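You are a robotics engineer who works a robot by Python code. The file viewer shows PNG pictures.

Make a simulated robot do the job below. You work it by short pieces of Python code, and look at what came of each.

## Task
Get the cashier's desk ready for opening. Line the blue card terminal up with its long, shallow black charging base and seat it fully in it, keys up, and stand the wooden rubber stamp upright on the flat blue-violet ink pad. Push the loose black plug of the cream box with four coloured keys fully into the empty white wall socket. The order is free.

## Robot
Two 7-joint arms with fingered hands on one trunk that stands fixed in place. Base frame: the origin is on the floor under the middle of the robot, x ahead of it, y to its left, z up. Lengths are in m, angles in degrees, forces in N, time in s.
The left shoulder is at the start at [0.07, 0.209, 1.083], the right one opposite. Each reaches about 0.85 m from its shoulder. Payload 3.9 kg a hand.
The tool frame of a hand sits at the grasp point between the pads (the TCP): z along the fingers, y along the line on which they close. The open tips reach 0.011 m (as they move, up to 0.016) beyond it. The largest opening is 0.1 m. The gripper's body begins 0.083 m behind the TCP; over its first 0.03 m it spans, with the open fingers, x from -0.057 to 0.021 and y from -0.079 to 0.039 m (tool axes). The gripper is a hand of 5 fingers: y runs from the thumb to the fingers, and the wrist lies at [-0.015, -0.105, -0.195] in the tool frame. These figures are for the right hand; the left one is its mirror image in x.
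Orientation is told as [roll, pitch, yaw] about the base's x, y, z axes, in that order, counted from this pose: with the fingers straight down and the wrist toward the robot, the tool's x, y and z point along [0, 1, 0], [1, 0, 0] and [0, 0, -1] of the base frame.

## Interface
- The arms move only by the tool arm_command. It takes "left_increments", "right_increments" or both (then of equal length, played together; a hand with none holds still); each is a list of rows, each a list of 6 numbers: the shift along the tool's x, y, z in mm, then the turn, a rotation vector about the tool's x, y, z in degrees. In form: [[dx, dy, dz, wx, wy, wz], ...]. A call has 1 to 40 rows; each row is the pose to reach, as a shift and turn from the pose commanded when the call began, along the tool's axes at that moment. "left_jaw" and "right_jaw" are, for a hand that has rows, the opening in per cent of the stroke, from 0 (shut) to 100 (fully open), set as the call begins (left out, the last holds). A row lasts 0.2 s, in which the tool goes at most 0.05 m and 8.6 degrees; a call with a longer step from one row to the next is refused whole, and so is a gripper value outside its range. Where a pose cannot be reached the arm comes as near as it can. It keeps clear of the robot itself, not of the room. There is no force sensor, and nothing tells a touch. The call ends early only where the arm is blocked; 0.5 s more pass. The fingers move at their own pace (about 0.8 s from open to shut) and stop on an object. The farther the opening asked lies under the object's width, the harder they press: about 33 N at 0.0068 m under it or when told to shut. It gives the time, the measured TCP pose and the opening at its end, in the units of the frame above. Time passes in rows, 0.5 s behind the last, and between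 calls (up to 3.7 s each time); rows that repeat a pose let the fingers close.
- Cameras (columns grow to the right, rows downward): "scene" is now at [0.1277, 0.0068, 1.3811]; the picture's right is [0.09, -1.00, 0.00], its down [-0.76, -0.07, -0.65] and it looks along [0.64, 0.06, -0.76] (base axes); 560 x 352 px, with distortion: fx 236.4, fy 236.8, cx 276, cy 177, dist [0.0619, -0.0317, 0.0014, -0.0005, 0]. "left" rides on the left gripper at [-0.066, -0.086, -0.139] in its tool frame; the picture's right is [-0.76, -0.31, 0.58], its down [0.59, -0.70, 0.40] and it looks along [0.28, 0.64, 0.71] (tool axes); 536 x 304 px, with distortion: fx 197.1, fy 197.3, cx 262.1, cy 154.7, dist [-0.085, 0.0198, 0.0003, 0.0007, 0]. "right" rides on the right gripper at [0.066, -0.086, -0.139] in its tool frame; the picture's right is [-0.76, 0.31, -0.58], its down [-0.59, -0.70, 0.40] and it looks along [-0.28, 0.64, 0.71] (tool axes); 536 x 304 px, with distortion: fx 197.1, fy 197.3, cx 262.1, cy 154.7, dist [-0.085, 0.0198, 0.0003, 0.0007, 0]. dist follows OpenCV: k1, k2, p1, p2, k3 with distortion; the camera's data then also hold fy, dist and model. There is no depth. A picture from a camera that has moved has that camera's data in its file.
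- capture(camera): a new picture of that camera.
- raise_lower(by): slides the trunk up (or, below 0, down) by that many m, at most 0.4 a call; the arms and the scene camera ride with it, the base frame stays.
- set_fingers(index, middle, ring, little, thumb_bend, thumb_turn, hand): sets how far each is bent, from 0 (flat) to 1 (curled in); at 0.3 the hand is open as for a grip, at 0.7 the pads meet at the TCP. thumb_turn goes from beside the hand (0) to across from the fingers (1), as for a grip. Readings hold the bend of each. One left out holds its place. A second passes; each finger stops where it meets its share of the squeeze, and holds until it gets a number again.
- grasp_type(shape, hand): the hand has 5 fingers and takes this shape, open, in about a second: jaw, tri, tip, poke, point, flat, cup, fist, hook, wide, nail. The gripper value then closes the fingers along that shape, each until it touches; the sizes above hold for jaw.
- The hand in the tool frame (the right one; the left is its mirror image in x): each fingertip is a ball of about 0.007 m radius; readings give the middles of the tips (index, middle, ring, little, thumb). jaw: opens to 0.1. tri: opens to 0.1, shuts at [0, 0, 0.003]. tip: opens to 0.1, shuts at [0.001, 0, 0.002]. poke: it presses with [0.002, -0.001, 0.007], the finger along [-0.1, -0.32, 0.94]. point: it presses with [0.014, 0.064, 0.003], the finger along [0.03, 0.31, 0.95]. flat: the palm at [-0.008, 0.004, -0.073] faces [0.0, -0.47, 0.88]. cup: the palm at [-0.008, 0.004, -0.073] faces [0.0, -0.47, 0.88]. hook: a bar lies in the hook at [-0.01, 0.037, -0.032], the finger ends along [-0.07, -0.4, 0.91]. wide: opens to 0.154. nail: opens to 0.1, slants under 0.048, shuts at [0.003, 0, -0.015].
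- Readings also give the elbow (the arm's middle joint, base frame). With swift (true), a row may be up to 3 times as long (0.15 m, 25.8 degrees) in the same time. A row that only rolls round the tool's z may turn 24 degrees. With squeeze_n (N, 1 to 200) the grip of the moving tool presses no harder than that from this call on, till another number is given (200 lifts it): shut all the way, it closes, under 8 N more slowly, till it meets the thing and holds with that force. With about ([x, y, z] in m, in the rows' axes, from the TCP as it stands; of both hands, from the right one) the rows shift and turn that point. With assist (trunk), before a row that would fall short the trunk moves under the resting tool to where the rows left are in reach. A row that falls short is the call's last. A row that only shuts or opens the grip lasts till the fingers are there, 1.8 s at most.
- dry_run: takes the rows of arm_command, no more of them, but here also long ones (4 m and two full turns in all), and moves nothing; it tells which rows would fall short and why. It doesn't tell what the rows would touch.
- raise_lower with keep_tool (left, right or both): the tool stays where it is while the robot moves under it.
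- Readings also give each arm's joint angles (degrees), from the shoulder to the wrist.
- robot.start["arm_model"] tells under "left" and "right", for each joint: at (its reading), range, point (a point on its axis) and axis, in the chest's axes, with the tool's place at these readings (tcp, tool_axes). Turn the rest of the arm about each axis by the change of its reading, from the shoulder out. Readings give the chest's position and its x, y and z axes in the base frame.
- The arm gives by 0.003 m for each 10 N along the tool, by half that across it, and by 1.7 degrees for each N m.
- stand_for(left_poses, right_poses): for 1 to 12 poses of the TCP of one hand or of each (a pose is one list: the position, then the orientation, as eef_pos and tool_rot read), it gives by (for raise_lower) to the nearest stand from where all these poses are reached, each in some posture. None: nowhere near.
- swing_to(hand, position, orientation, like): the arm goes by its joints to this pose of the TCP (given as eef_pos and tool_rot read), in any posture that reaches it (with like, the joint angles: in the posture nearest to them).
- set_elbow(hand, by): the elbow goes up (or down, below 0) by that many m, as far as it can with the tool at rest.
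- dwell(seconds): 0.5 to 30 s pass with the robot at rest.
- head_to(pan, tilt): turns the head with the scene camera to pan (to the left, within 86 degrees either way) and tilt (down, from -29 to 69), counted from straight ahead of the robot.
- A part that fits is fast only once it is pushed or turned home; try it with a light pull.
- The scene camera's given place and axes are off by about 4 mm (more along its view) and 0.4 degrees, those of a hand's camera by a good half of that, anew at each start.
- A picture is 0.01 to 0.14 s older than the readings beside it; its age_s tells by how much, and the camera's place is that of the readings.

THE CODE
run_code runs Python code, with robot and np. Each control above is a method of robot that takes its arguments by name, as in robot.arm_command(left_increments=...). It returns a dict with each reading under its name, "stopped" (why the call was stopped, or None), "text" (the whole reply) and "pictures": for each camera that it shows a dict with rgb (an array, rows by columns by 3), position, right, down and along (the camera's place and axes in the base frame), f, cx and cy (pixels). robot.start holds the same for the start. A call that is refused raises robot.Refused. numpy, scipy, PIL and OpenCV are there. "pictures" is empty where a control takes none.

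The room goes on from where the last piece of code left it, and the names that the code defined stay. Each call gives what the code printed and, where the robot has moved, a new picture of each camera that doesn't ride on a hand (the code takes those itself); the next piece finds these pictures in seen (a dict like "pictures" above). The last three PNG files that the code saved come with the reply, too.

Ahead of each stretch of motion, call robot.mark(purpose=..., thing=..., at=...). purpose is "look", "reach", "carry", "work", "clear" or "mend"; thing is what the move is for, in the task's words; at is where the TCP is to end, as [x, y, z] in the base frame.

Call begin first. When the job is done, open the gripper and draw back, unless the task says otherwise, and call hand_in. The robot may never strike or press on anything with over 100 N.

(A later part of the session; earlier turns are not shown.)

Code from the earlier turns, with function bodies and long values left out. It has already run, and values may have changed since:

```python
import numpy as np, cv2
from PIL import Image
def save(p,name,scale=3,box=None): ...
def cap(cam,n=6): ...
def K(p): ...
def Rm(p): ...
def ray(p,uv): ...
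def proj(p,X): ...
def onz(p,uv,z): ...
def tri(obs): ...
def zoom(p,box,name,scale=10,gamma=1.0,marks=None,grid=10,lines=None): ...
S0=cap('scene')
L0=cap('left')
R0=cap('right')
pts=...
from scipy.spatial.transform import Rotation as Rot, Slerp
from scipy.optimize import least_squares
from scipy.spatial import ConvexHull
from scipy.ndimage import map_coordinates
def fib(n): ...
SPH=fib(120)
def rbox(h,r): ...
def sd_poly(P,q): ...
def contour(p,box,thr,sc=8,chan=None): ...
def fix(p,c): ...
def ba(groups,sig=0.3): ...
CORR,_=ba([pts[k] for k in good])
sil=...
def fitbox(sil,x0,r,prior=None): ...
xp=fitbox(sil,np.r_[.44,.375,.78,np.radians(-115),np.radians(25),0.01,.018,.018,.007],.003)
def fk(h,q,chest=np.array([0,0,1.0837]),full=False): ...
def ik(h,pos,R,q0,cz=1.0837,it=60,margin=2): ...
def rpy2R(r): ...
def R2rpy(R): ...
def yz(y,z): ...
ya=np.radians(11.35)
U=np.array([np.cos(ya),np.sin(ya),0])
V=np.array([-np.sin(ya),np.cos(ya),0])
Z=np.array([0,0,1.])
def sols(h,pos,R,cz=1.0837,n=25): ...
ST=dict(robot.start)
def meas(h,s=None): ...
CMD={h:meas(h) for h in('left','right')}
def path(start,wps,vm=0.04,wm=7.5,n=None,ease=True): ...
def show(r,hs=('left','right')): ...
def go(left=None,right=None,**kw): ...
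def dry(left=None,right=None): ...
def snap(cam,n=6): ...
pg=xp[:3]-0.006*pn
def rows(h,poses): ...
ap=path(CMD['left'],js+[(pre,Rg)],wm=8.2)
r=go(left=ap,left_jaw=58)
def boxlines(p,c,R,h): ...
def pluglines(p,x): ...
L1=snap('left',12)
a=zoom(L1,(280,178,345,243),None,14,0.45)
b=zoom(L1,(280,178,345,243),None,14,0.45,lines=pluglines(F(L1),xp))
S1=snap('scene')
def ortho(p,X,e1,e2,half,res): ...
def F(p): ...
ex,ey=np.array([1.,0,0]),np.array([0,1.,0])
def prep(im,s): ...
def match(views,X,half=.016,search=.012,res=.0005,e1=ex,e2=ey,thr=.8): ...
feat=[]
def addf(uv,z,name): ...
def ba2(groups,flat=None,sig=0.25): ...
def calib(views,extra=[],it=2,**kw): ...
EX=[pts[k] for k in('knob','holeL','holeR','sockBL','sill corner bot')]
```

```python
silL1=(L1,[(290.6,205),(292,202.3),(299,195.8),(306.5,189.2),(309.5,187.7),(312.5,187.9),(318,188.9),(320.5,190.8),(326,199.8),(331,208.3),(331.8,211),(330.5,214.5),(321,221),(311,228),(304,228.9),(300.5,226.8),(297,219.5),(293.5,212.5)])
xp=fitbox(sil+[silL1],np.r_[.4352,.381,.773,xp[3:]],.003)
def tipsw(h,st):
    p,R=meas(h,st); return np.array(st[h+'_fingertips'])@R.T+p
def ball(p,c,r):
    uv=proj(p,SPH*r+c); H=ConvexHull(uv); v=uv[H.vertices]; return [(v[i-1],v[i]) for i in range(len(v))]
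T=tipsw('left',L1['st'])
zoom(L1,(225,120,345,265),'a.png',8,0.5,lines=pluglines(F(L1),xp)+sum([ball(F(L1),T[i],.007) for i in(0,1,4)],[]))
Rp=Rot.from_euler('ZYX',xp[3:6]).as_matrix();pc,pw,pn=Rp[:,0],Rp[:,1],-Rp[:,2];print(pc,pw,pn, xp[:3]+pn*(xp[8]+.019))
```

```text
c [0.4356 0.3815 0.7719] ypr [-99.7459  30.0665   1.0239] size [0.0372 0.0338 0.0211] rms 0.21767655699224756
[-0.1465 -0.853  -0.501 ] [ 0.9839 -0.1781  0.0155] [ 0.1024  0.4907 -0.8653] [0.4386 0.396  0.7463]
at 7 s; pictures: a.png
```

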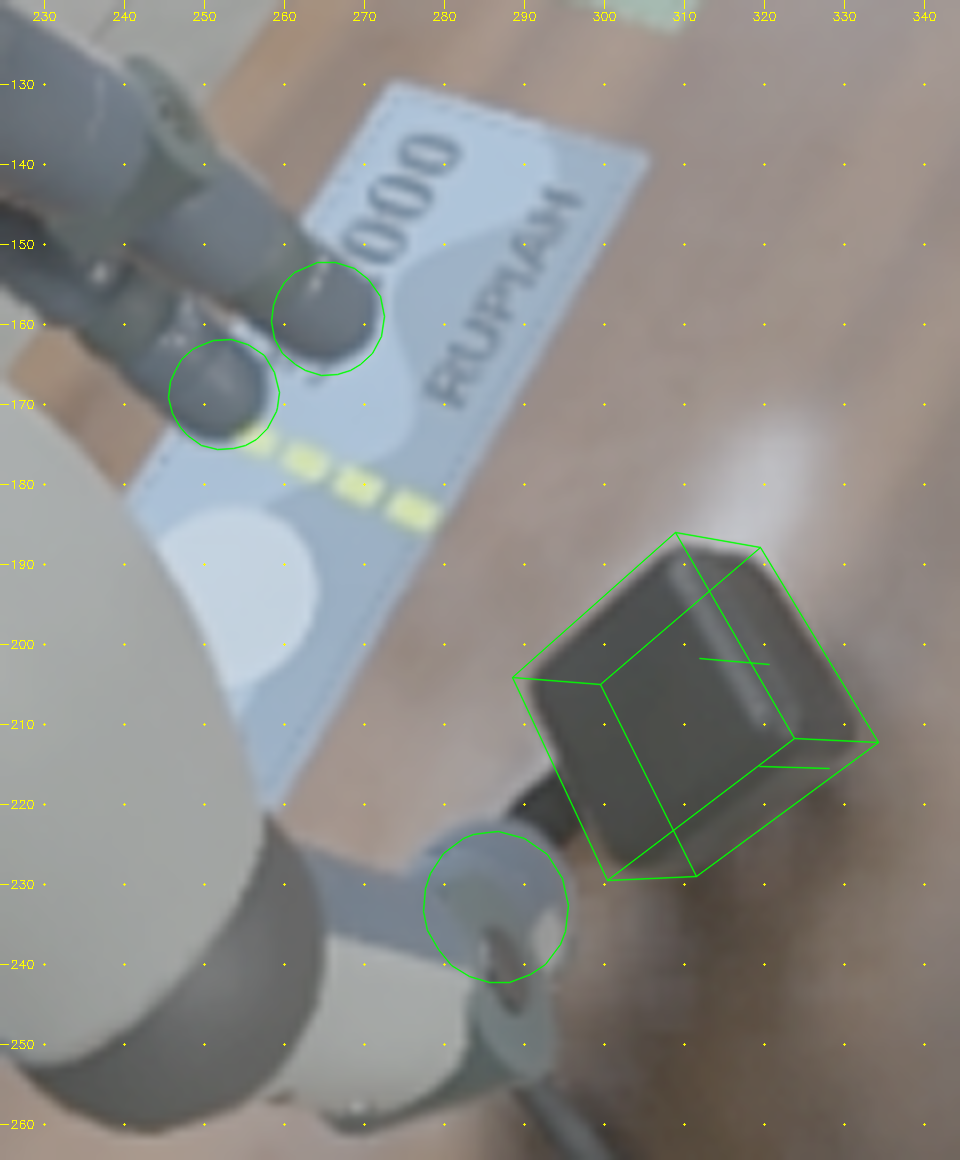

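```python
tt=np.radians(10)
Rg=yz(-pw*[1,1,0],pn*np.cos(tt)+pc*np.sin(tt))
pg=xp[:3]-0.002*pn-Rg@np.array([-0.0003,-0.0008,0.0037]); print(pg,R2rpy(Rg))
robot.mark(purpose='reach',thing='loose black plug',at=[float(v) for v in pg])
r=go(left=path(CMD['left'],[(pg-0.03*Rg[:,2],Rg),(pg,Rg)],vm=.018))
L2=snap('left',8)
print(r['left_fingertips'])
T=tipsw('left',L2['st']); print((T-xp[:3])@np.c_[pc,pw,pn])
zoom(L2,(225,130,345,265),'a.png',8,0.5,lines=pluglines(F(L2),xp)+sum([ball(F(L2),T[i],.007) for i in(0,1,4)],[]))
```

```text
[0.4343 0.3792 0.777 ] [-20.0746   0.7818 169.4554]
t 9.0 stopped None chest [-0.0018, -0.0004, 1.0806]
left [0.4346 0.3806 0.7746] [-20.0, 0.9, 169.5] open 0.0595 err mm [ 0.3  1.4 -2.4] deg [-0.1 -0.1  0. ] q [109.8, 50.6, 42.3, 93.3, 59.4, 122.1, -11.8]
[[-0.009, 0.0351, 0.0039], [0.0079, 0.0354, 0.0036], [0.0239, -0.0161, -0.0402], [0.0326, -0.0159, -0.049], [-0.0002, -0.037, 0.0037]]
[[-0.0087 -0.0358  0.0026]
 [ 0.0079 -0.0362 -0.0007]
 [ 0.0162  0.0152 -0.0467]
 [ 0.0232  0.0149 -0.0569]
 [ 0.0002  0.0363  0.0007]]
at 9 s; pictures: scene, a.png
```

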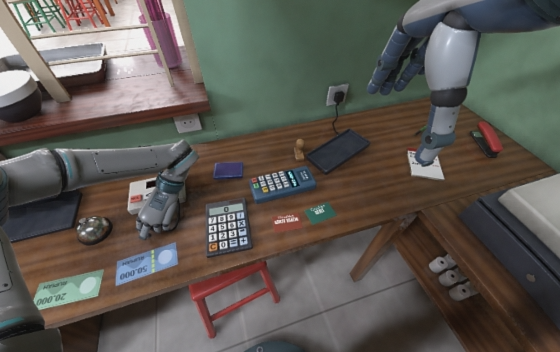

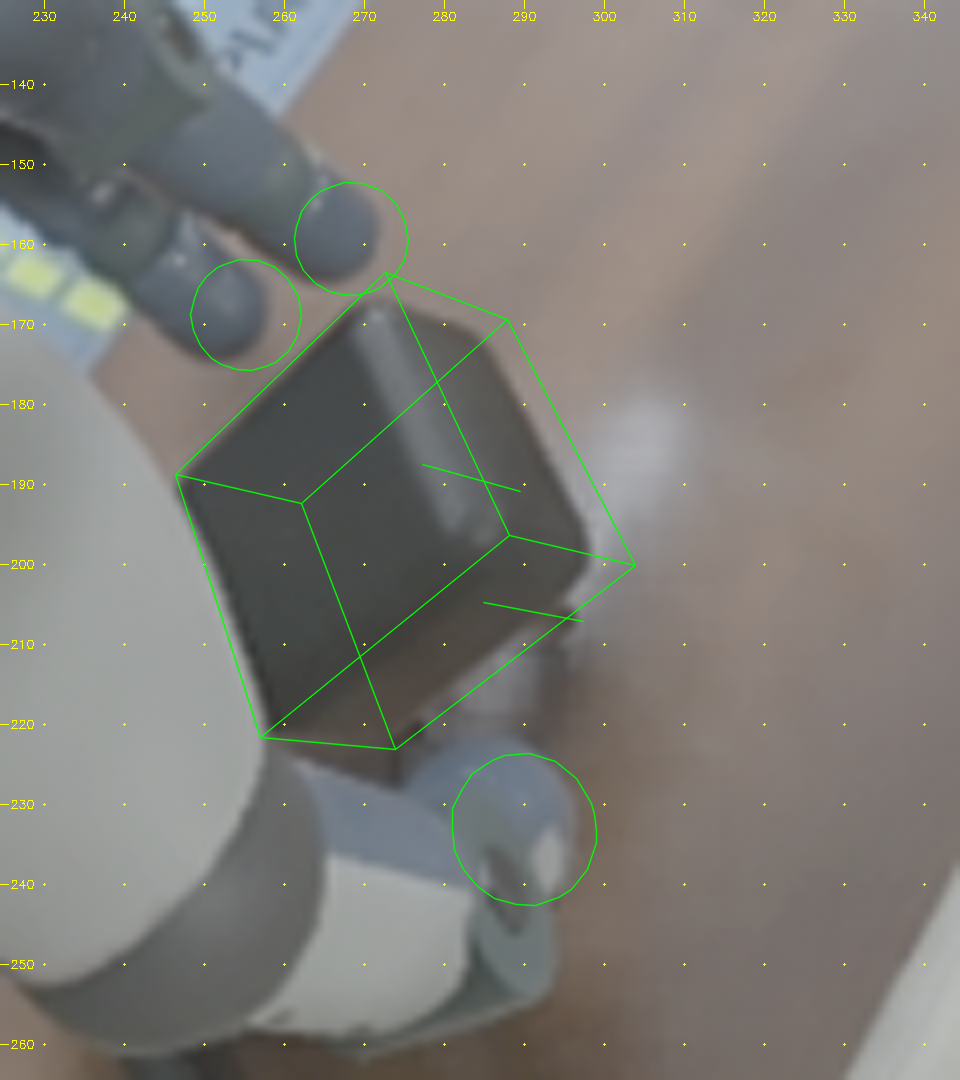

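```python
def camT(p,h,st):
    t,R=meas(h,st); return R.T@(np.array(p['position'])-t), R.T@Rm(p).T
print(camT(L0,'left',robot.start)[0],camT(L1,'left',L1['st'])[0],camT(L2,'left',L2['st'])[0],camT(R0,'right',robot.start)[0])
CT={'left':camT(L0,'left',robot.start),'right':camT(R0,'right',robot.start)}
def tcp_of(p):
    t,Rc=CT[p['cam']]; R=Rm(p).T@Rc.T; return np.array(p['position'])-R@t,R
for i in range(3):
    q=robot.capture(camera='left')['pictures']['left'];q['cam']='left'; a,b=tcp_of(q); print(a,R2rpy(b),q['age_s'])
L2=snap('left',8); a,b=tcp_of(L2); print(a-pg)
T=np.array(ST['left_fingertips'])@b.T+a; print((T-xp[:3])@np.c_[pc,pw,pn])
zoom(L2,(225,130,345,265),'a.png',8,0.5,lines=pluglines(F(L2),xp)+sum([ball(F(L2),T[i],.007) for i in(0,1,4)],[]))
```

```text
[-0.066  -0.0877 -0.1384] [-0.0664 -0.0868 -0.1396] [-0.0644 -0.0862 -0.1405] [ 0.0668 -0.0832 -0.1404]
[0.4323 0.3785 0.7762] [-20.023    0.7632 169.719 ] 0.032
[0.4323 0.3785 0.7762] [-20.023    0.7632 169.719 ] 0.032
[0.4323 0.3785 0.7762] [-20.023    0.7632 169.719 ] 0.032
[-0.0019 -0.0007 -0.0008]
[[-0.0073 -0.0377 -0.0002]
 [ 0.0092 -0.038  -0.0035]
 [ 0.0174  0.0136 -0.0493]
 [ 0.0245  0.0134 -0.0595]
 [ 0.0014  0.0344 -0.0018]]
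at 9 s; pictures: a.png
```

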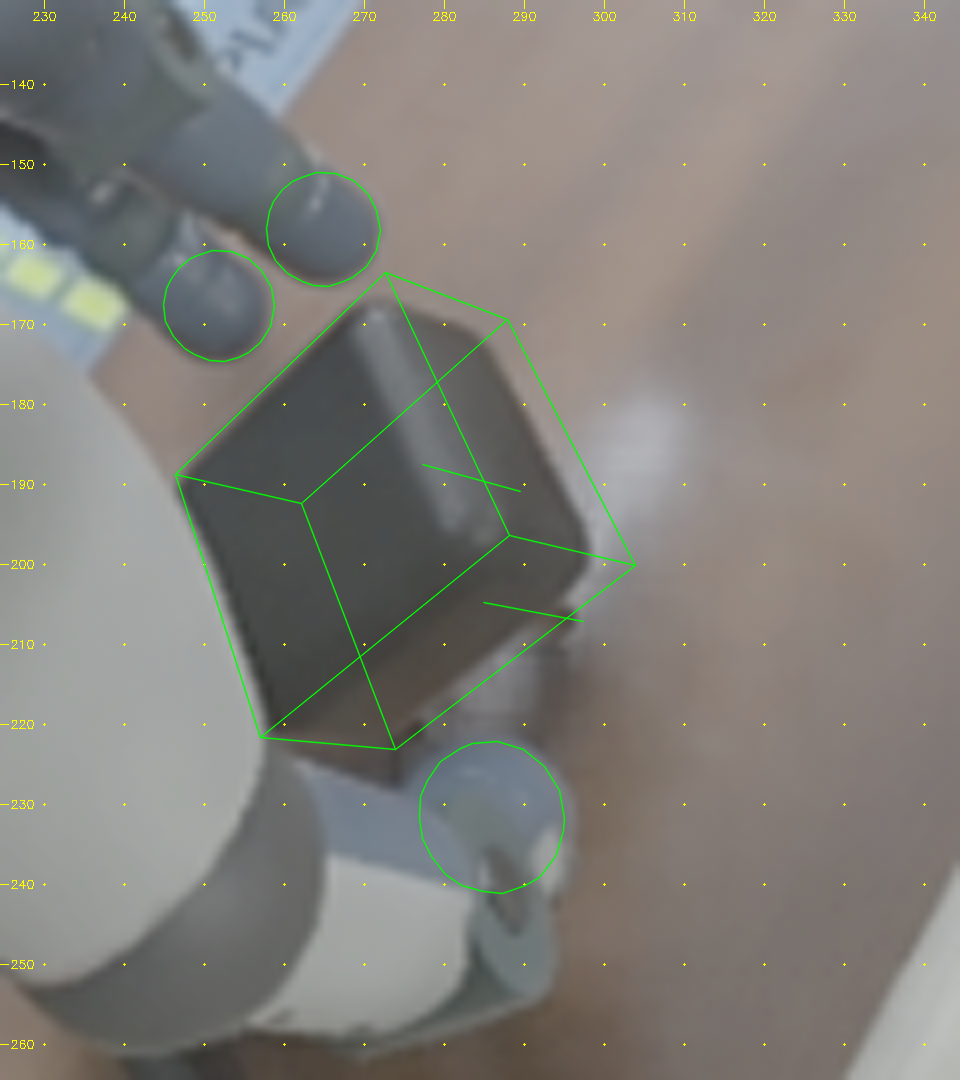

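```python
r=go(left=[CMD['left']],left_jaw=0)
print(r['left_fingertips'],r['left_bend'])
L3=snap('left',8); a,b=tcp_of(L3); print(a-pg)
T=np.array(ST['left_fingertips'])@b.T+a; print((T-xp[:3])@np.c_[pc,pw,pn])
i1=zoom(L3,(225,140,325,255),None,8,0.5,lines=pluglines(F(L3),xp)+sum([ball(F(L3),T[i],.007) for i in(0,1,4)],[]))
i2=zoom(L3,(225,140,325,255),None,8,0.5); Image.fromarray(np.hstack([i1,i2])).save('a.png')
```

```text
t 10.9 stopped None chest [-0.0018, -0.0005, 1.0806]
left [0.4347 0.3804 0.775 ] [-20.0, 0.9, 169.4] open 0.0375 err mm [ 0.4  1.2 -2. ] deg [-0.1 -0.1 -0.1] q [109.9, 50.6, 42.3, 93.4, 59.4, 122.1, -11.7]
[[-0.0087, 0.0126, 0.0026], [0.0094, 0.0138, 0.0035], [0.0239, -0.0161, -0.0402], [0.0326, -0.0159, -0.049], [-0.0002, -0.037, 0.0037]] [0.67, 0.65, 0.94, 0.96, 0.46, 1.0]
[-0.0019 -0.0009 -0.0004]
[[-0.0073 -0.0151 -0.0019]
 [ 0.0107 -0.0163 -0.0041]
 [ 0.0174  0.0136 -0.0497]
 [ 0.0244  0.0134 -0.0599]
 [ 0.0014  0.0345 -0.0022]]
at 11 s; pictures: scene, a.png
```

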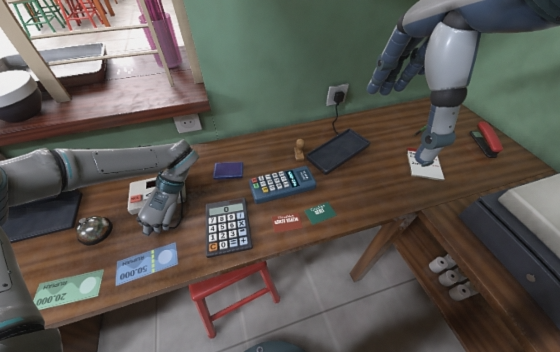

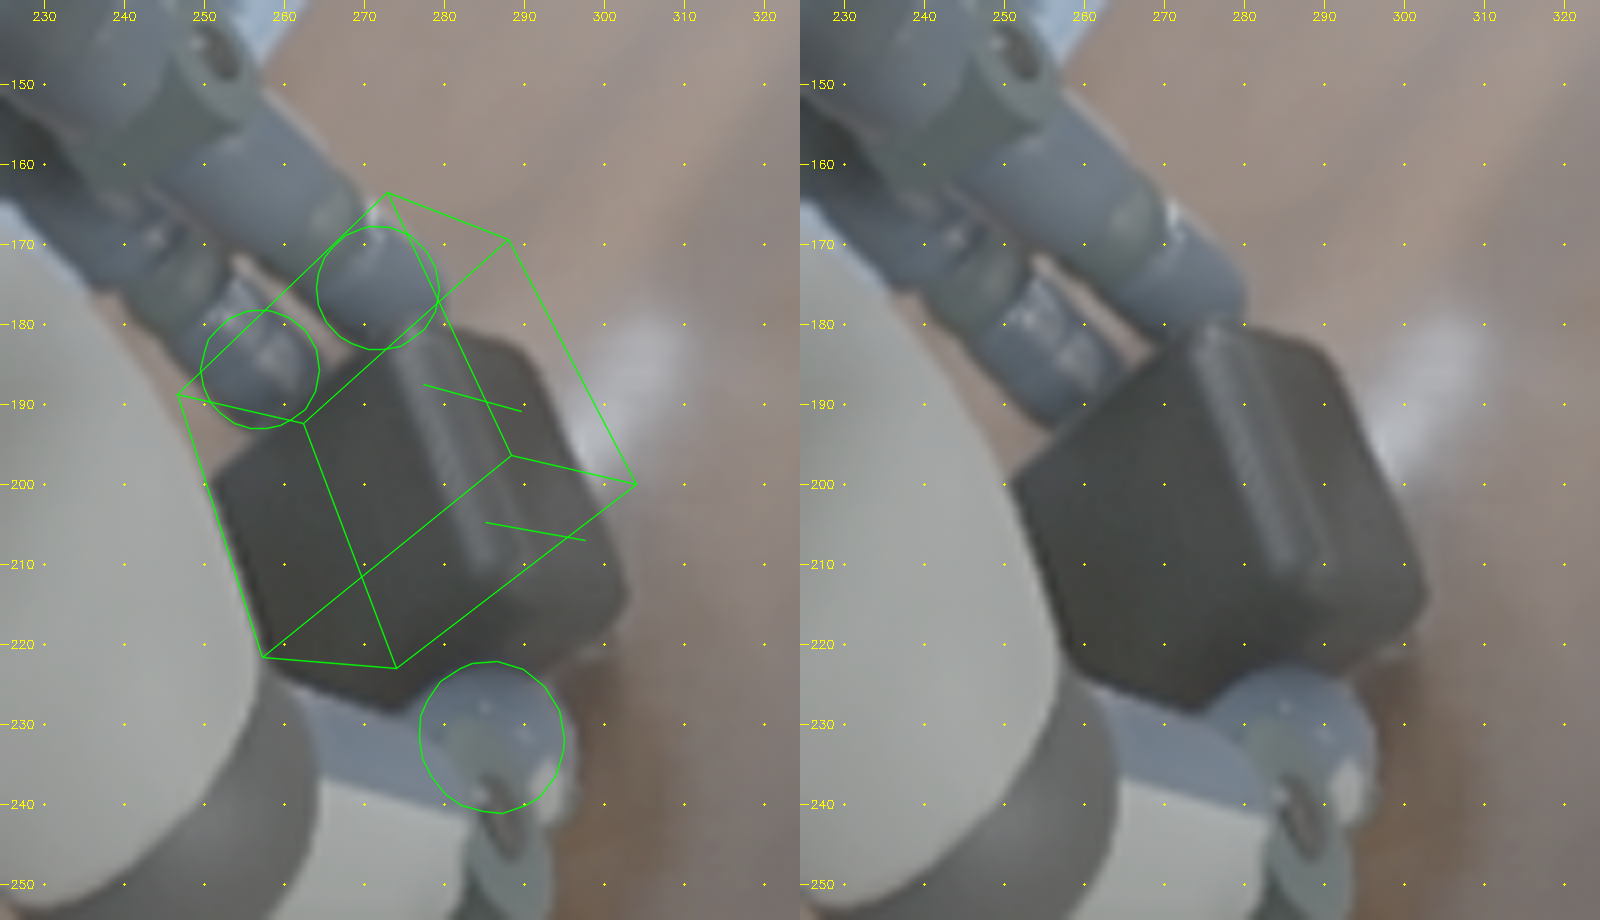

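```python
L4=snap('left',12); print(tcp_of(L4)[0]-pg, np.abs(L4['rgb'].astype(int)-L3['rgb'])[150:250,230:320].mean())
i1=zoom(L2,(240,160,310,235),None,12,0.4,grid=5)
i2=zoom(L4,(240,165,310,240),None,12,0.4,grid=5); Image.fromarray(np.hstack([i1,i2])).save('a.png')
save(L4,'l.png',3)
```

```text
[-0.0019 -0.0009 -0.0004] 1.6803703703703703
at 11 s; pictures: a.png, l.png
```

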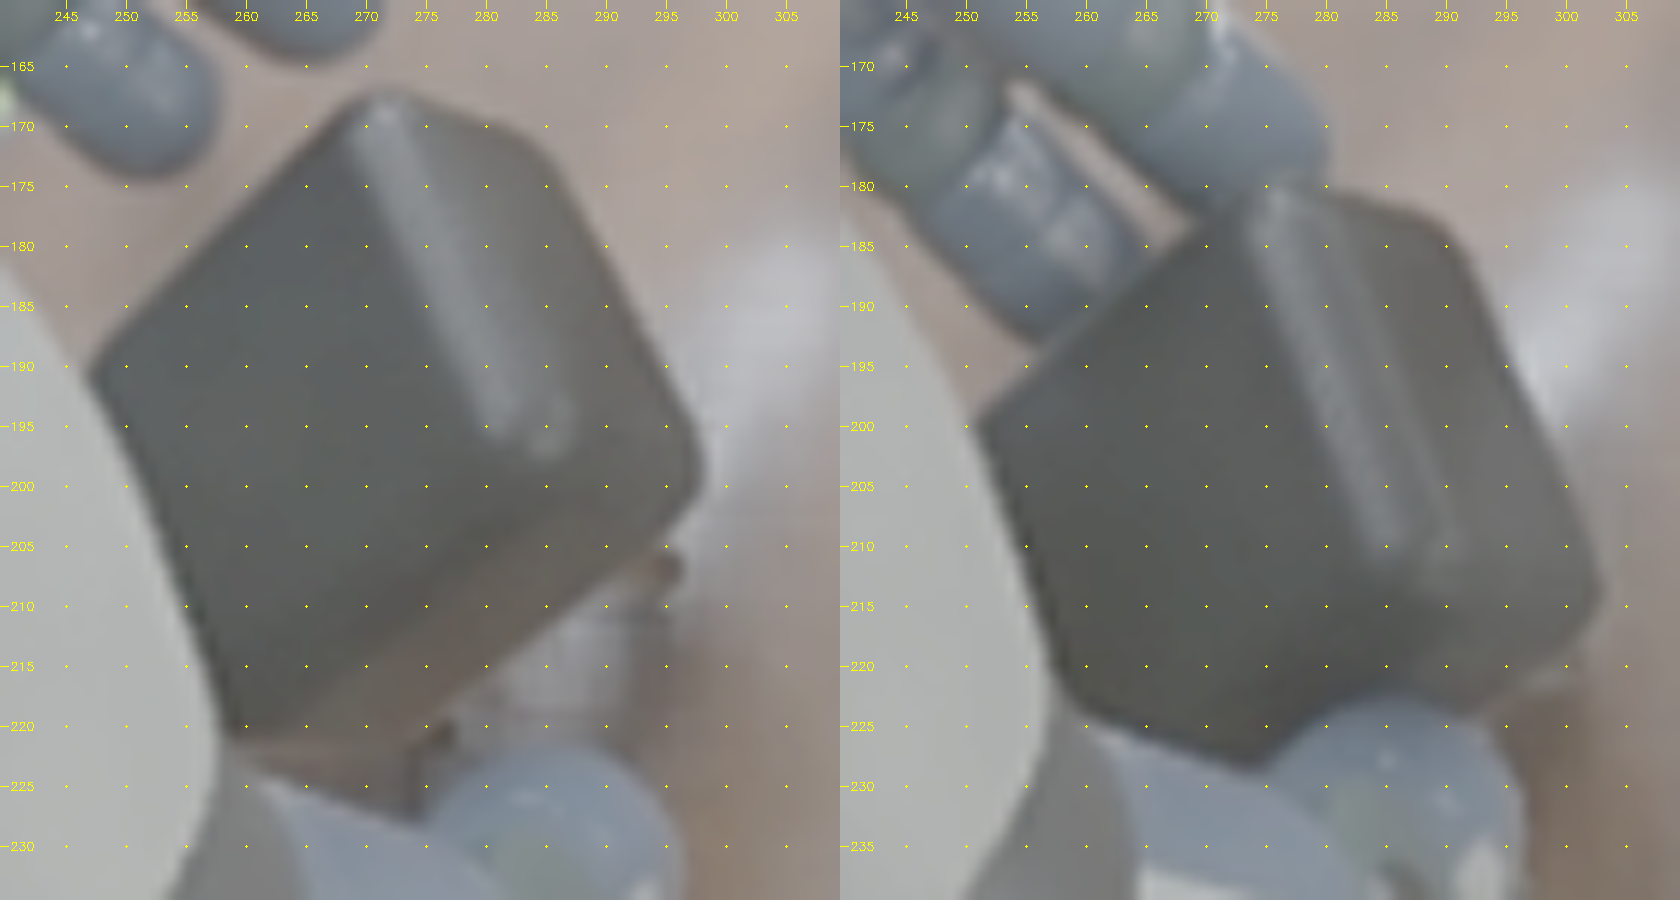

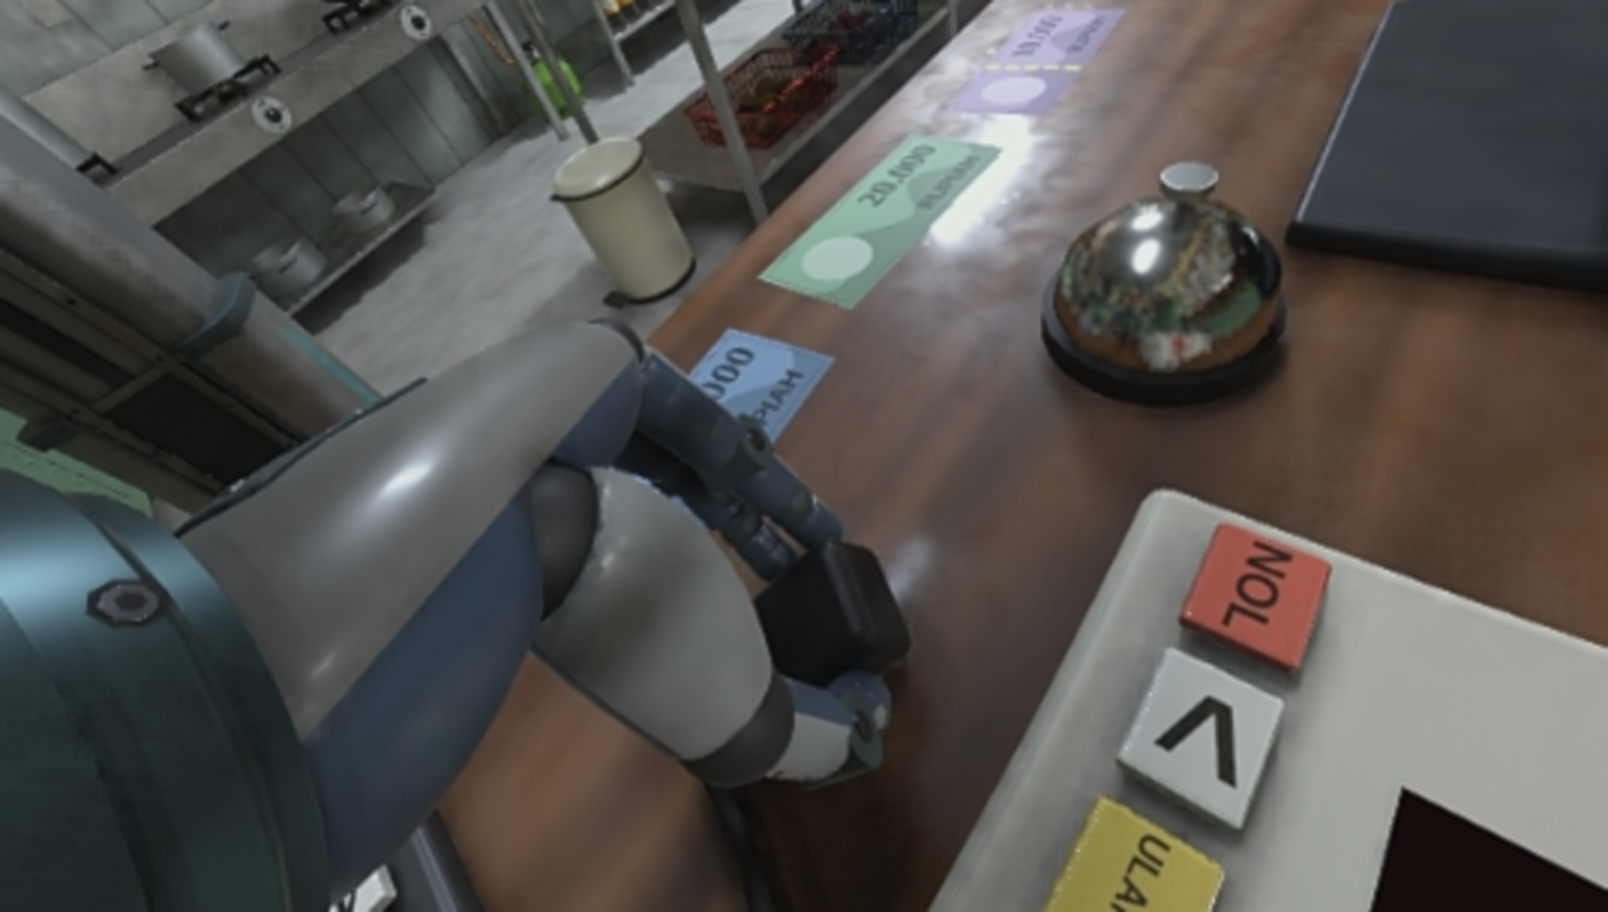

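```python
print(calib([S0,L0,R0,L1,L2],EX,it=1))
silL2=(L2,[(247.3,189.8),(252,184.3),(260,176),(267,168.9),(271,167),(276,168),(282,170.3),(285.5,173.3),(291,183.7),(296.5,193.8),(298.3,198),(297.3,202),(293,206),(285,211.8),(277,217.7),(273,220.7),(268,221.8)])
def fitbox2(sil,x0,wts):
    def res(x):
        R=Rot.from_euler('ZYX',x[3:6]).as_matrix(); Vv=rbox(x[6:9],x[9])@R.T+x[:3]
        o=[]
        for i,((p,q),w) in enumerate(zip(sil,wts)): o.append(w*sd_poly(proj(F(p),Vv)+x[10+2*i:12+2*i],np.array(q,float)))
        return np.r_[np.concatenate(o),x[10:]*.5,x[5]*30]
    s=least_squares(res,np.r_[x0,np.zeros(2*len(sil))+1e-3],x_scale=[1e-3]*3+[.02]*3+[1e-3]*4+[1]*(2*len(sil)))
    print('c',s.x[:3],'ypr',np.degrees(s.x[3:6]),'size',2*s.x[6:9],'r',s.x[9],'rms',np.sqrt(np.mean(s.fun**2)),s.x[10:])
    return s.x[:10]
SPH=fib(400)
xq=fitbox2(sil+[silL1,silL2],np.r_[xp,.004],[.7,.7,.7,1,1])
PH=xq[6:9];PR=xq[9]
def plugfit(obs,c0,R0_,prior=None):
    def res(x):
        R=R0_@Rot.from_rotvec(x[3:]).as_matrix(); Vv=rbox(PH,PR)@R.T+c0+x[:3]
        o=np.concatenate([sd_poly(proj(p,Vv),np.array(q,float))/.3 for p,q in obs])
        return o if prior is None else np.r_[o,prior(c0+x[:3],R)]
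    s=least_squares(res,np.zeros(6),x_scale=[1e-3]*3+[.02]*3)
    cov=np.linalg.inv(s.jac.T@s.jac); sd=np.sqrt(np.diag(cov))
    print('rms',np.sqrt(np.mean(s.fun**2)),'d mm',s.x[:3]*1000,'deg (c,w,-n)',np.degrees(s.x[3:]),'sd',sd[:3]*1000,np.degrees(sd[3:]))
    return c0+s.x[:3],R0_@Rot.from_rotvec(s.x[3:]).as_matrix()
Rq=Rot.from_euler('ZYX',xq[3:6]).as_matrix()
sil4=[(251,199.2),(256,194),(262,189),(268,184),(272.5,180.5),(277,179.3),(282,180.3),(288,182),(291.3,185),(295.5,195),(300.3,205.5),(303,212.5),(302.3,216.5),(298.5,220),(294,223)]
L4['d']=L2['d']
c4,R4=plugfit([(F(L4),sil4)],xq[:3]+.009*Rq[:,1],Rq)
a,b=tcp_of(L4); T=np.array(ST['left_fingertips'])@b.T+a; print((T-c4)@R4)
def pl(p,c,R): return pluglines(p,np.r_[c,Rot.from_matrix(R).as_euler('ZYX'),PH])
i1=zoom(L2,(240,160,310,235),None,12,0.4,grid=5,lines=pl(F(L2),xq[:3],Rq))
i2=zoom(L4,(240,165,310,240),None,12,0.4,grid=5,lines=pl(F(L4),c4,R4)); Image.fromarray(np.hstack([i1,i2])).save('a.png')
```

```text
scene [0.2616 1.5523 4.1213] [0.1103 0.0868 0.1278]
left [-0.022   0.4399  3.1931] [ 0.1327  0.1557 -0.1648]
right [ 1.0207  2.044  -2.4035] [0.1555 0.098  0.0429]
scene 55 med px 0.06 [0. 0. 0.] [0. 0. 0.]
left 31 med px 0.04 [-0.   0.1  0.2] [0.03 0.05 0.03]
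right 49 med px 0.07 [ 0.1  0.2 -0. ] [0.05 0.03 0.01]
left 12 med px 0.07 [-0.7  0.1  0.1] [-0.02  0.11 -0.07]
left 8 med px 0.07 [ 0.7 -0.2 -0.2] [ 0.03 -0.11 -0.01]
desk z 0.7438605353278507
[[ 0.7719 -0.0207  0.806 ]
 [ 0.7957  0.395   0.8463]
 [ 0.8008  0.3757  0.8482]
 [ 0.7901  0.43    0.7999]
 [ 0.7936  0.2901  0.9058]]
c [0.4354 0.3812 0.7711] ypr [-99.7584  30.6551  -0.0512] size [0.0381 0.0347 0.0222] r 0.004854694580854326 rms 0.16096231644750345 [-0.0318  0.029   0.3039  0.2448 -0.0492 -0.0253 -0.1391 -0.1768  0.1068  0.1138]
rms 0.5054446491037121 d mm [ 3.164  -1.8613  0.0317] deg (c,w,-n) [ 0.1006  2.499  -3.9206] sd [0.4153 0.1718 0.7867] [1.4795 1.4185 0.9793]
[[-0.0072 -0.028   0.001 ]
 [ 0.0107 -0.028   0.0043]
 [ 0.0129  0.0014  0.0505]
 [ 0.0193  0.0015  0.0611]
 [-0.0021  0.022   0.0026]]
at 11 s; pictures: a.png
```

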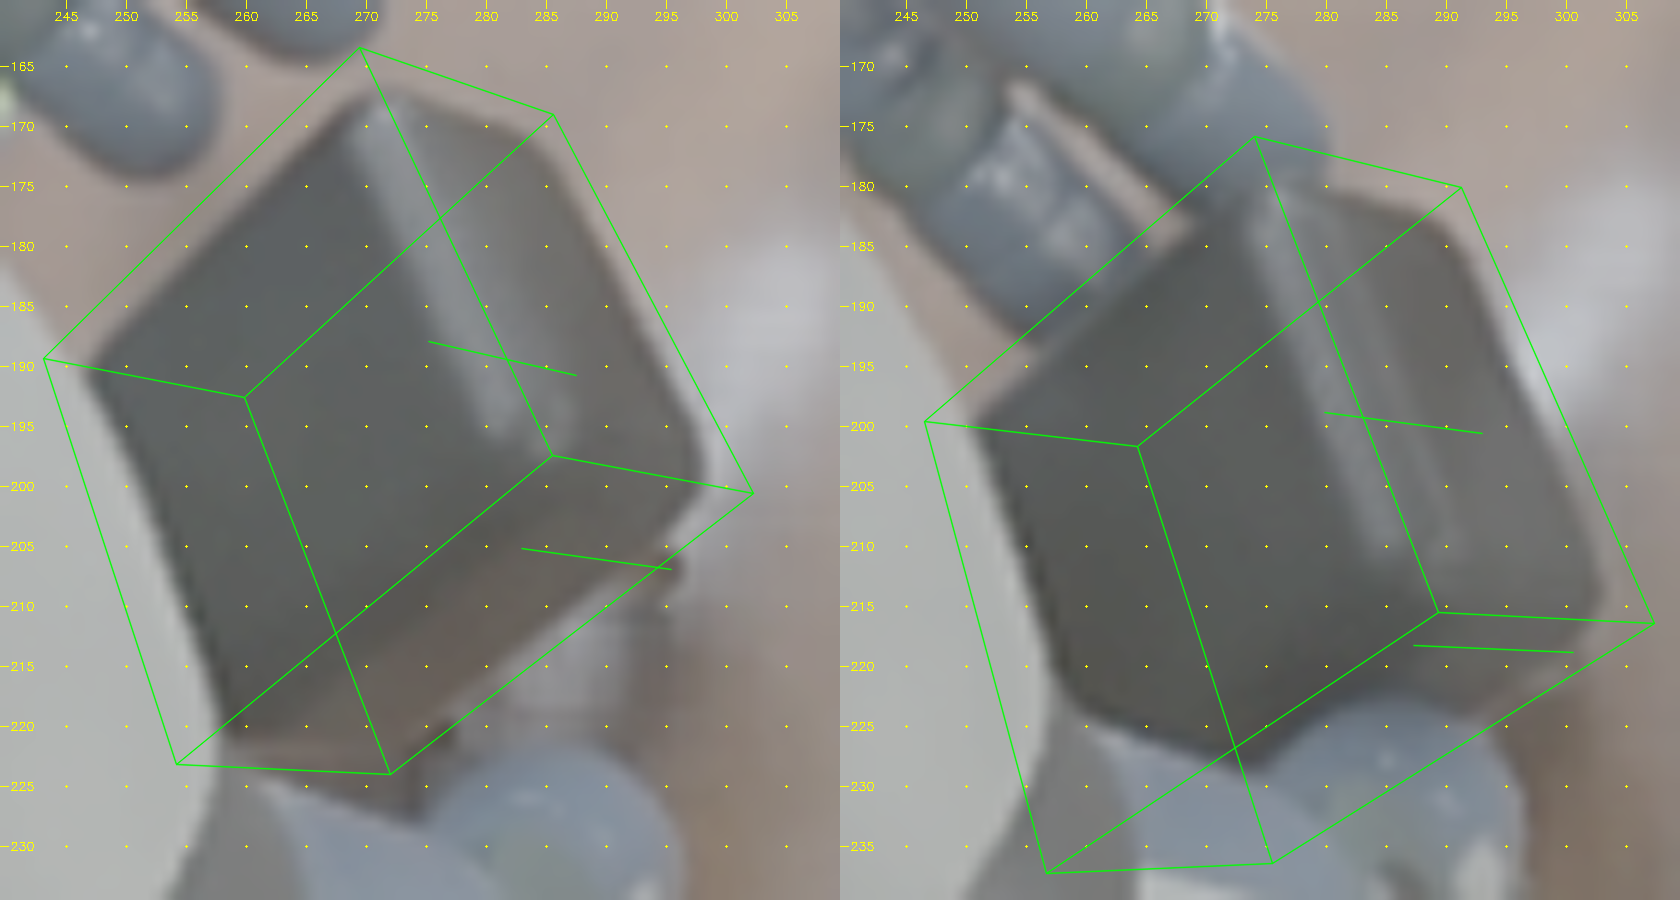

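```python
DZ=.744
def edgeline(p,a,b,z,chan,n=40,w=.012):
    # follow an edge between two pixels, in the plane z
    A,B=onz(F(p),a,z),onz(F(p),b,z); d=(B-A)/np.linalg.norm(B-A); nn=np.cross(Z,d); out=[]
    for s in np.linspace(0,1,n):
        o=np.linspace(-w,w,97); P=A+(B-A)*s+np.outer(o,nn); uv=proj(F(p),P)
        g=map_coordinates(chan(p['rgb'].astype(float)),[uv[:,1],uv[:,0]],order=3); out.append(P[np.abs(np.gradient(g)).argmax()])
    out=np.array(out); c=np.polyfit(out@V,out@U,1); print('yaw',np.degrees(ya-np.arctan(c[0])),'u at socket',np.polyval(c,.22),'sd',np.std(out@U-np.polyval(c,out@V)))
rg_=lambda im:im[...,0]-im[...,1]
edgeline(S0,(110.5,160),(370,112.3),DZ,rg_); edgeline(R0,(85,11),(270,129),DZ,rg_); edgeline(L0,(285,188),(460,14),DZ,rg_)
sock=np.array([.7982,.3853,.8472]); print(sock@U,sock@V)
a,b=tcp_of(L4); INH=(b.T@(c4-a),b.T@R4); print(INH)
def toolfor(c,R): 
    Rt=R@INH[1].T; return c-Rt@INH[0],Rt
Rs=np.c_[-Z,-V,-U]
so=toolfor(sock-.066*U,Rs); print(so[0],R2rpy(so[1]))
p0,Rg0=CMD['left']; sl=Slerp([0,1],Rot.from_matrix([Rg0,so[1]]))
cp=path(CMD['left'],[(p0+[0.003,-.003,.04],Rg0),(np.array([.50,.372,.875]),sl(.3).as_matrix()),(np.array([.62,.365,.885]),sl(.75).as_matrix()),so],vm=.028,wm=6.5)
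print(len(cp)); r=dry(left=cp)
hb=np.array([[x,y,z] for x in(-.024,.058) for y,z in((-.068,-.03),(.05,-.03),(-.079,-.127),(.04,-.127))]+[[.06,-.105,-.195],[.015,-.15,-.195]])
for p,R in cp: print(p,(hb@R.T+p)[:,2].min().round(3))
```

```text
yaw 22.15089981810343 u at socket 0.8594403267817753 sd 0.0017304533000805007
yaw 22.515220285755973 u at socket 0.8597409582802861 sd 0.0012320842366786995
yaw 22.64967210001593 u at socket 0.8612010849764211 sd 0.0011532489054171926
0.8584175741910046 0.22067758907517357
(array([-0.0002, -0.0148,  0.0061]), array([[ 0.9718,  0.063 ,  0.2271],
       [ 0.0681, -0.9976, -0.0149],
       [ 0.2256,  0.0299, -0.9738]]))
[0.7249 0.3859 0.8474] [-76.9298   3.9063 100.4958]
18
every row is in reach
left fingertips at the last pose, as now bent (base frame): [[0.727, 0.398, 0.854], [0.724, 0.398, 0.836], [0.683, 0.36, 0.833], [0.673, 0.358, 0.827], [0.734, 0.349, 0.848]]
[0.4345 0.3784 0.7876] 0.795
[0.4361 0.3768 0.8088] 0.816
[0.4418 0.3753 0.8303] 0.834
[0.4552 0.3743 0.8483] 0.845
[0.4731 0.3734 0.8632] 0.854
[0.4922 0.3725 0.8729] 0.858
[0.5095 0.3714 0.8766] 0.856
[0.5272 0.37   0.8792] 0.853
[0.5457 0.3685 0.8814] 0.85
[0.565  0.367  0.8831] 0.847
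[0.5851 0.3659 0.8842] 0.844
[0.606  0.3651 0.8849] 0.841
[0.6293 0.3653 0.8845] 0.837
[0.655  0.3685 0.8786] 0.829
[0.6794 0.3737 0.8692] 0.818
[0.7029 0.3798 0.8582] 0.806
[0.718  0.3839 0.8508] 0.798
[0.7249 0.3859 0.8474] 0.794
at 11 s; pictures: scene
```

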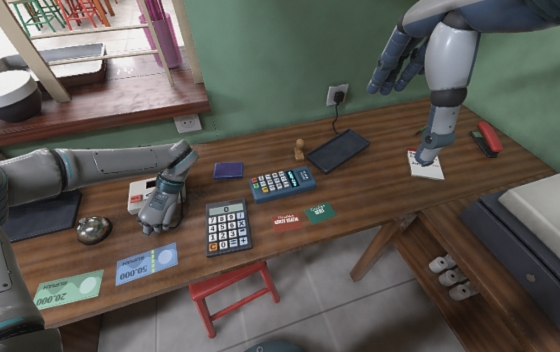

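```python
ya=np.radians(22.4);U=np.array([np.cos(ya),np.sin(ya),0]);V=np.array([-np.sin(ya),np.cos(ya),0])
rb_=lambda im:im[...,0]-im[...,2]
edgeline(S0,(110.5,160),(370,112.3),DZ,rg_)
edgeline(S0,(110,310.5),(380,226),DZ,rb_)
edgeline(S0,(10,144),(170,117.5),.9058,rg_)
edgeline(R0,(5,149),(190,218),DZ,rb_)
print('sock uv',sock@U,sock@V)
for nm,uv,z in(('box NL',(131.9,214.5),DZ),('box NR',(185,202),DZ),('box FR',(181.5,172),.776),('box FL',(130.3,182.7),.776),('pad',(228,169.5),.756),('bell',(95,228),.78)):
    P=onz(F(S0),uv,z); print(nm,P,P@U,P@V)
Rs=np.c_[-Z,-V,-U]
so=toolfor(sock-.066*U,Rs); print(so[0],R2rpy(so[1]))
sl=Slerp([0,1],Rot.from_matrix([Rg0,so[1]]))
cp=path(CMD['left'],[(p0+[0.003,-.003,.04],Rg0),(np.array([.50,.368,.875]),sl(.3).as_matrix()),(np.array([.63,.352,.885]),sl(.75).as_matrix()),so],vm=.028,wm=6.5)
print(len(cp)); r=dry(left=cp+[toolfor(sock-.008*U,Rs)])
Hh=hb@so[1].T+so[0]; print(np.c_[Hh@U,Hh@V,Hh[:,2]])
```

```text
yaw 22.15122470509854 u at socket 0.8864045942923507 sd 0.0016998122464620168
yaw 21.74423224743423 u at socket 0.36756423062415794 sd 0.004395728884922639
yaw 22.273112782128358 u at socket 0.840885072390366 sd 0.001419536848309682
yaw 22.683980856140813 u at socket 0.3633254966946964 sd 0.004842415374221886
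sock uv 0.884799060037109 0.05205721234803546
box NL [0.4727 0.4764 0.744 ] 0.6185438610153794 0.26035618673481514
box NR [0.53   0.3337 0.744 ] 0.6172100775023164 0.1065355340072985
box FR [0.6261 0.3692 0.776 ] 0.719520949680906 0.10278353728182892
box FL [0.5675 0.5136 0.776 ] 0.7203547489936301 0.258614999911103
pad [0.6685 0.2247 0.756 ] 0.7036686037332013 -0.04701371348631335
bell [0.4044 0.5277 0.78  ] 0.5749307940595904 0.3337669151346917
[0.7262 0.3718 0.8474] [-76.9298   3.9063 111.5458]
17
every row is in reach
left fingertips at the last pose, as now bent (base frame): [[0.779, 0.406, 0.854], [0.776, 0.406, 0.836], [0.743, 0.361, 0.834], [0.734, 0.357, 0.827], [0.795, 0.36, 0.848]]
[[ 0.7883  0.0016  0.8821]
 [ 0.79    0.1193  0.8741]
 [ 0.6937 -0.0065  0.9048]
 [ 0.6954  0.1122  0.8967]
 [ 0.7697 -0.0036  0.8024]
 [ 0.7714  0.1141  0.7944]
 [ 0.6751 -0.0116  0.8251]
 [ 0.6768  0.1071  0.817 ]
 [ 0.608  -0.0357  0.8402]
 [ 0.6175 -0.0777  0.887 ]]
at 11 s; pictures: scene
```

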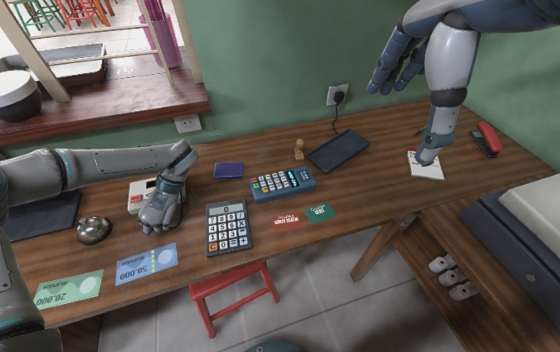

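```python
robot.mark(purpose='carry',thing='loose black plug',at=[float(v) for v in so[0]])
r=go(left=cp[:2]); print(r['left_fingertips'],r['left_bend'])
L5=snap('left',12)
i1=zoom(L4,(240,165,310,240),None,12,0.4,grid=5)
i2=zoom(L5,(240,165,310,240),None,12,0.4,grid=5); Image.fromarray(np.hstack([i1,i2])).save('a.png')
save(L5,'l.png',2)
```

```text
t 11.8 stopped None chest [-0.0017, -0.0005, 1.0806]
left [0.4353 0.375  0.8063] [-20.0, 0.9, 169.4] open 0.0205 err mm [-0.8 -2.  -2. ] deg [-0.1 -0.1 -0.1] q [115.3, 50.8, 40.8, 95.4, 59.3, 126.1, -14.3]
[[-0.0079, 0.0116, 0.0028], [0.0069, 0.0133, 0.0034], [0.0233, -0.0183, -0.0462], [0.0314, -0.0173, -0.0551], [-0.0001, -0.0318, 0.0034]] [0.66, 0.66, 0.97, 1.0, 0.55, 1.0]
at 12 s; pictures: scene, a.png, l.png
```

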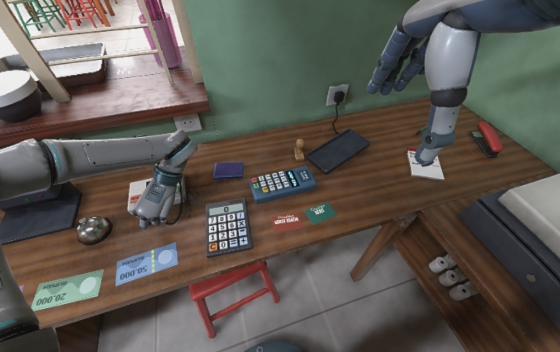

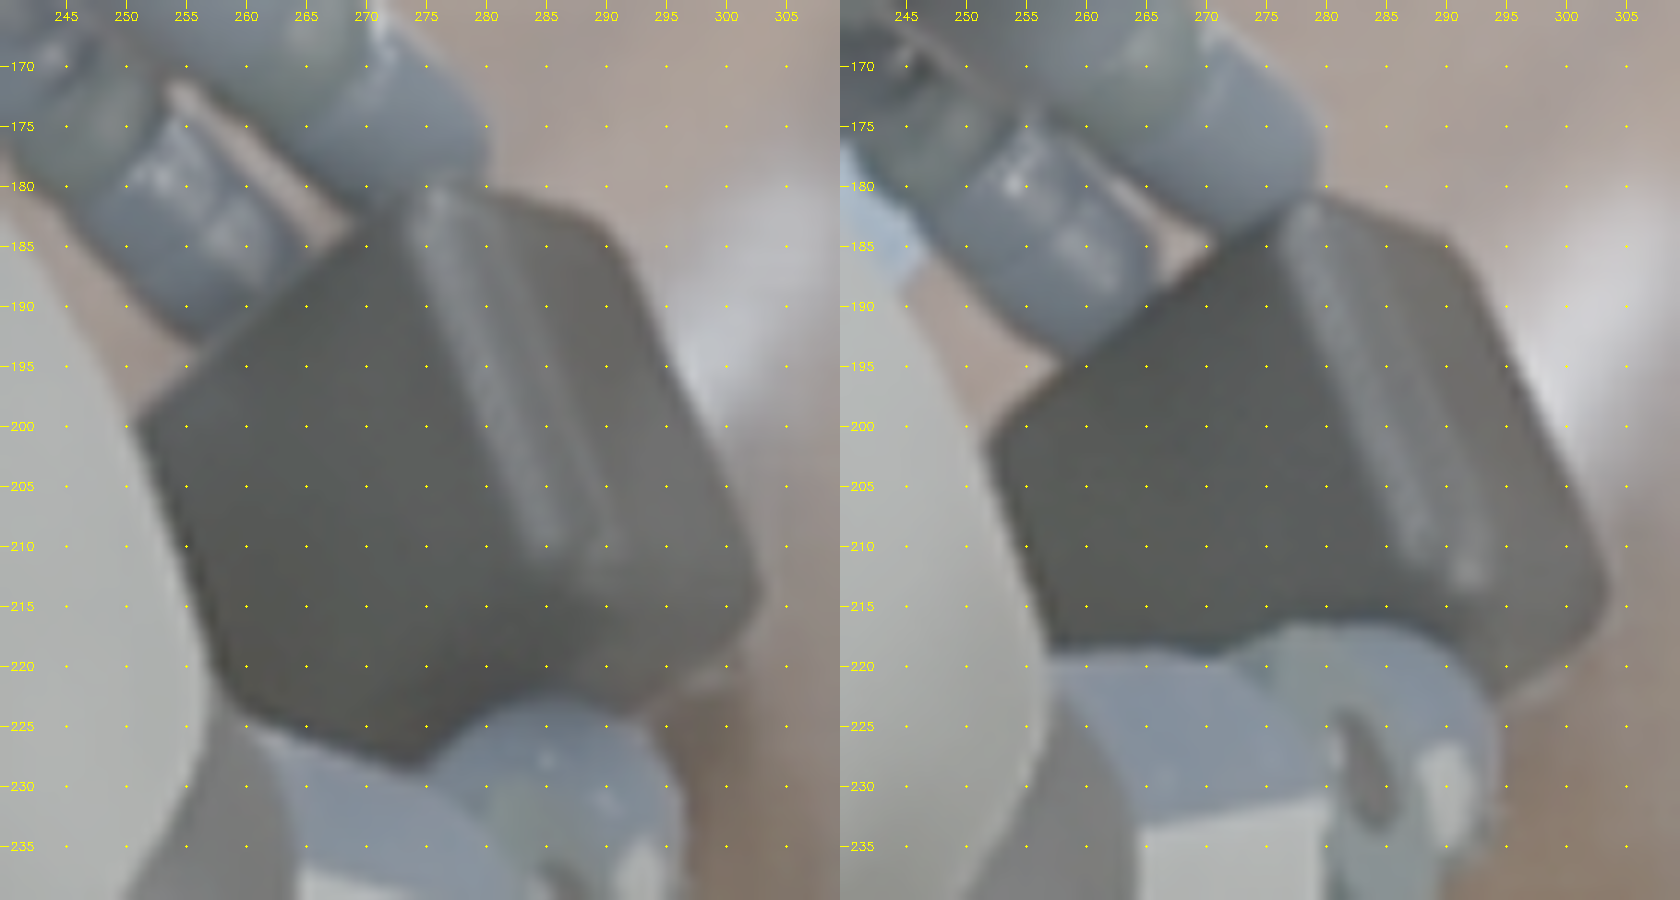

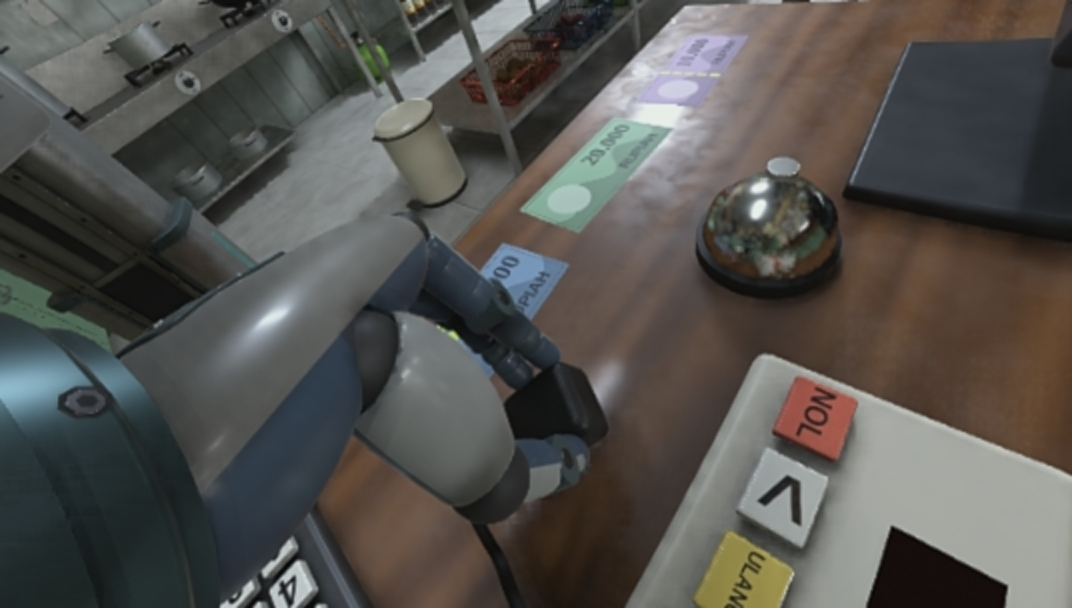

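```python
# nominal camera mount in the tool frame (rotation from the start picture)
CT['left']=(np.array([-.066,-.086,-.139]),CT['left'][1]); CT['right']=(np.array([.066,-.086,-.139]),CT['right'][1])
def intool(p):
    q=dict(p); t,Rc=CT[p['cam']]; q['position']=t; q['right'],q['down'],q['along']=Rc.T
    return fix(q,CORR[p['cam']])
sil5=[(251.7,201),(254,198.3),(260,193),(267,187.3),(274,182.3),(278.5,180.3),(284,182),(290,184.2),(292.7,187.5),(296.5,196.5),(301,206.5),(303.5,213),(302.7,216.5),(299,220),(295,222.5)]
TP=np.array(ST['left_fingertips'])
def tipprior(c,R):
    t=(TP-c)@R; return np.array([(t[0,1]-t[1,1])/.0007,((t[0,1]+t[1,1])/2+t[4,1])/2/.0015])
INH=plugfit([(intool(L5),sil5)],INH[0],INH[1],tipprior); print(INH,(TP-INH[0])@INH[1])
so=toolfor(sock-.066*U,Rs); print(so[0],R2rpy(so[1]))
sl=Slerp([0,1],Rot.from_matrix([Rg0,so[1]]))
cp=path(CMD['left'],[(np.array([.49,.368,.872]),sl(.3).as_matrix()),(np.array([.63,.352,.885]),sl(.75).as_matrix()),so],vm=.028,wm=6.5)
robot.mark(purpose='carry',thing='loose black plug',at=[float(v) for v in so[0]])
r=go(left=cp); print(r['left_fingertips'],r['left_bend'])
L6=snap('left',12); S6=snap('scene',8)
save(L6,'l.png',3); zoom(S6,(120,90,280,230),'b.png',8,0.7)
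```

```text
rms 0.6019363418582281 d mm [2.7679 4.3434 5.3333] deg (c,w,-n) [ 1.3297 -3.773   0.8752] sd [0.2739 0.4688 0.8351] [1.93   1.5762 1.0067]
(array([ 0.0026, -0.0105,  0.0114]), array([[ 0.9855,  0.0525,  0.1613],
       [ 0.0525, -0.9986,  0.0043],
       [ 0.1613,  0.0042, -0.9869]])) [[-0.0106 -0.0226  0.0069]
 [ 0.0042 -0.0236  0.0087]
 [ 0.0107  0.0087  0.0602]
 [ 0.0173  0.008   0.0703]
 [-0.0051  0.0211  0.0074]]
[0.7231 0.3658 0.8511] [-80.7049   3.0109 112.6482]
t 15.4 stopped None chest [-0.0001, 0.0001, 1.0835]
left [0.7233 0.3641 0.8491] [-80.4, 3.0, 112.6] open 0.0134 err mm [ 0.2 -1.7 -2. ] deg [-0.1  0.3 -0.1] q [97.0, 20.1, 33.6, 66.5, 11.2, 98.3, 9.8]
[[-0.0092, 0.0106, 0.0025], [0.0078, 0.0125, 0.0041], [0.0231, -0.019, -0.0543], [0.032, -0.0178, -0.0632], [0.0002, -0.0323, 0.0042]] [0.66, 0.66, 1.0, 1.0, 0.55, 1.0]
at 15 s; pictures: scene, l.png, b.png
```

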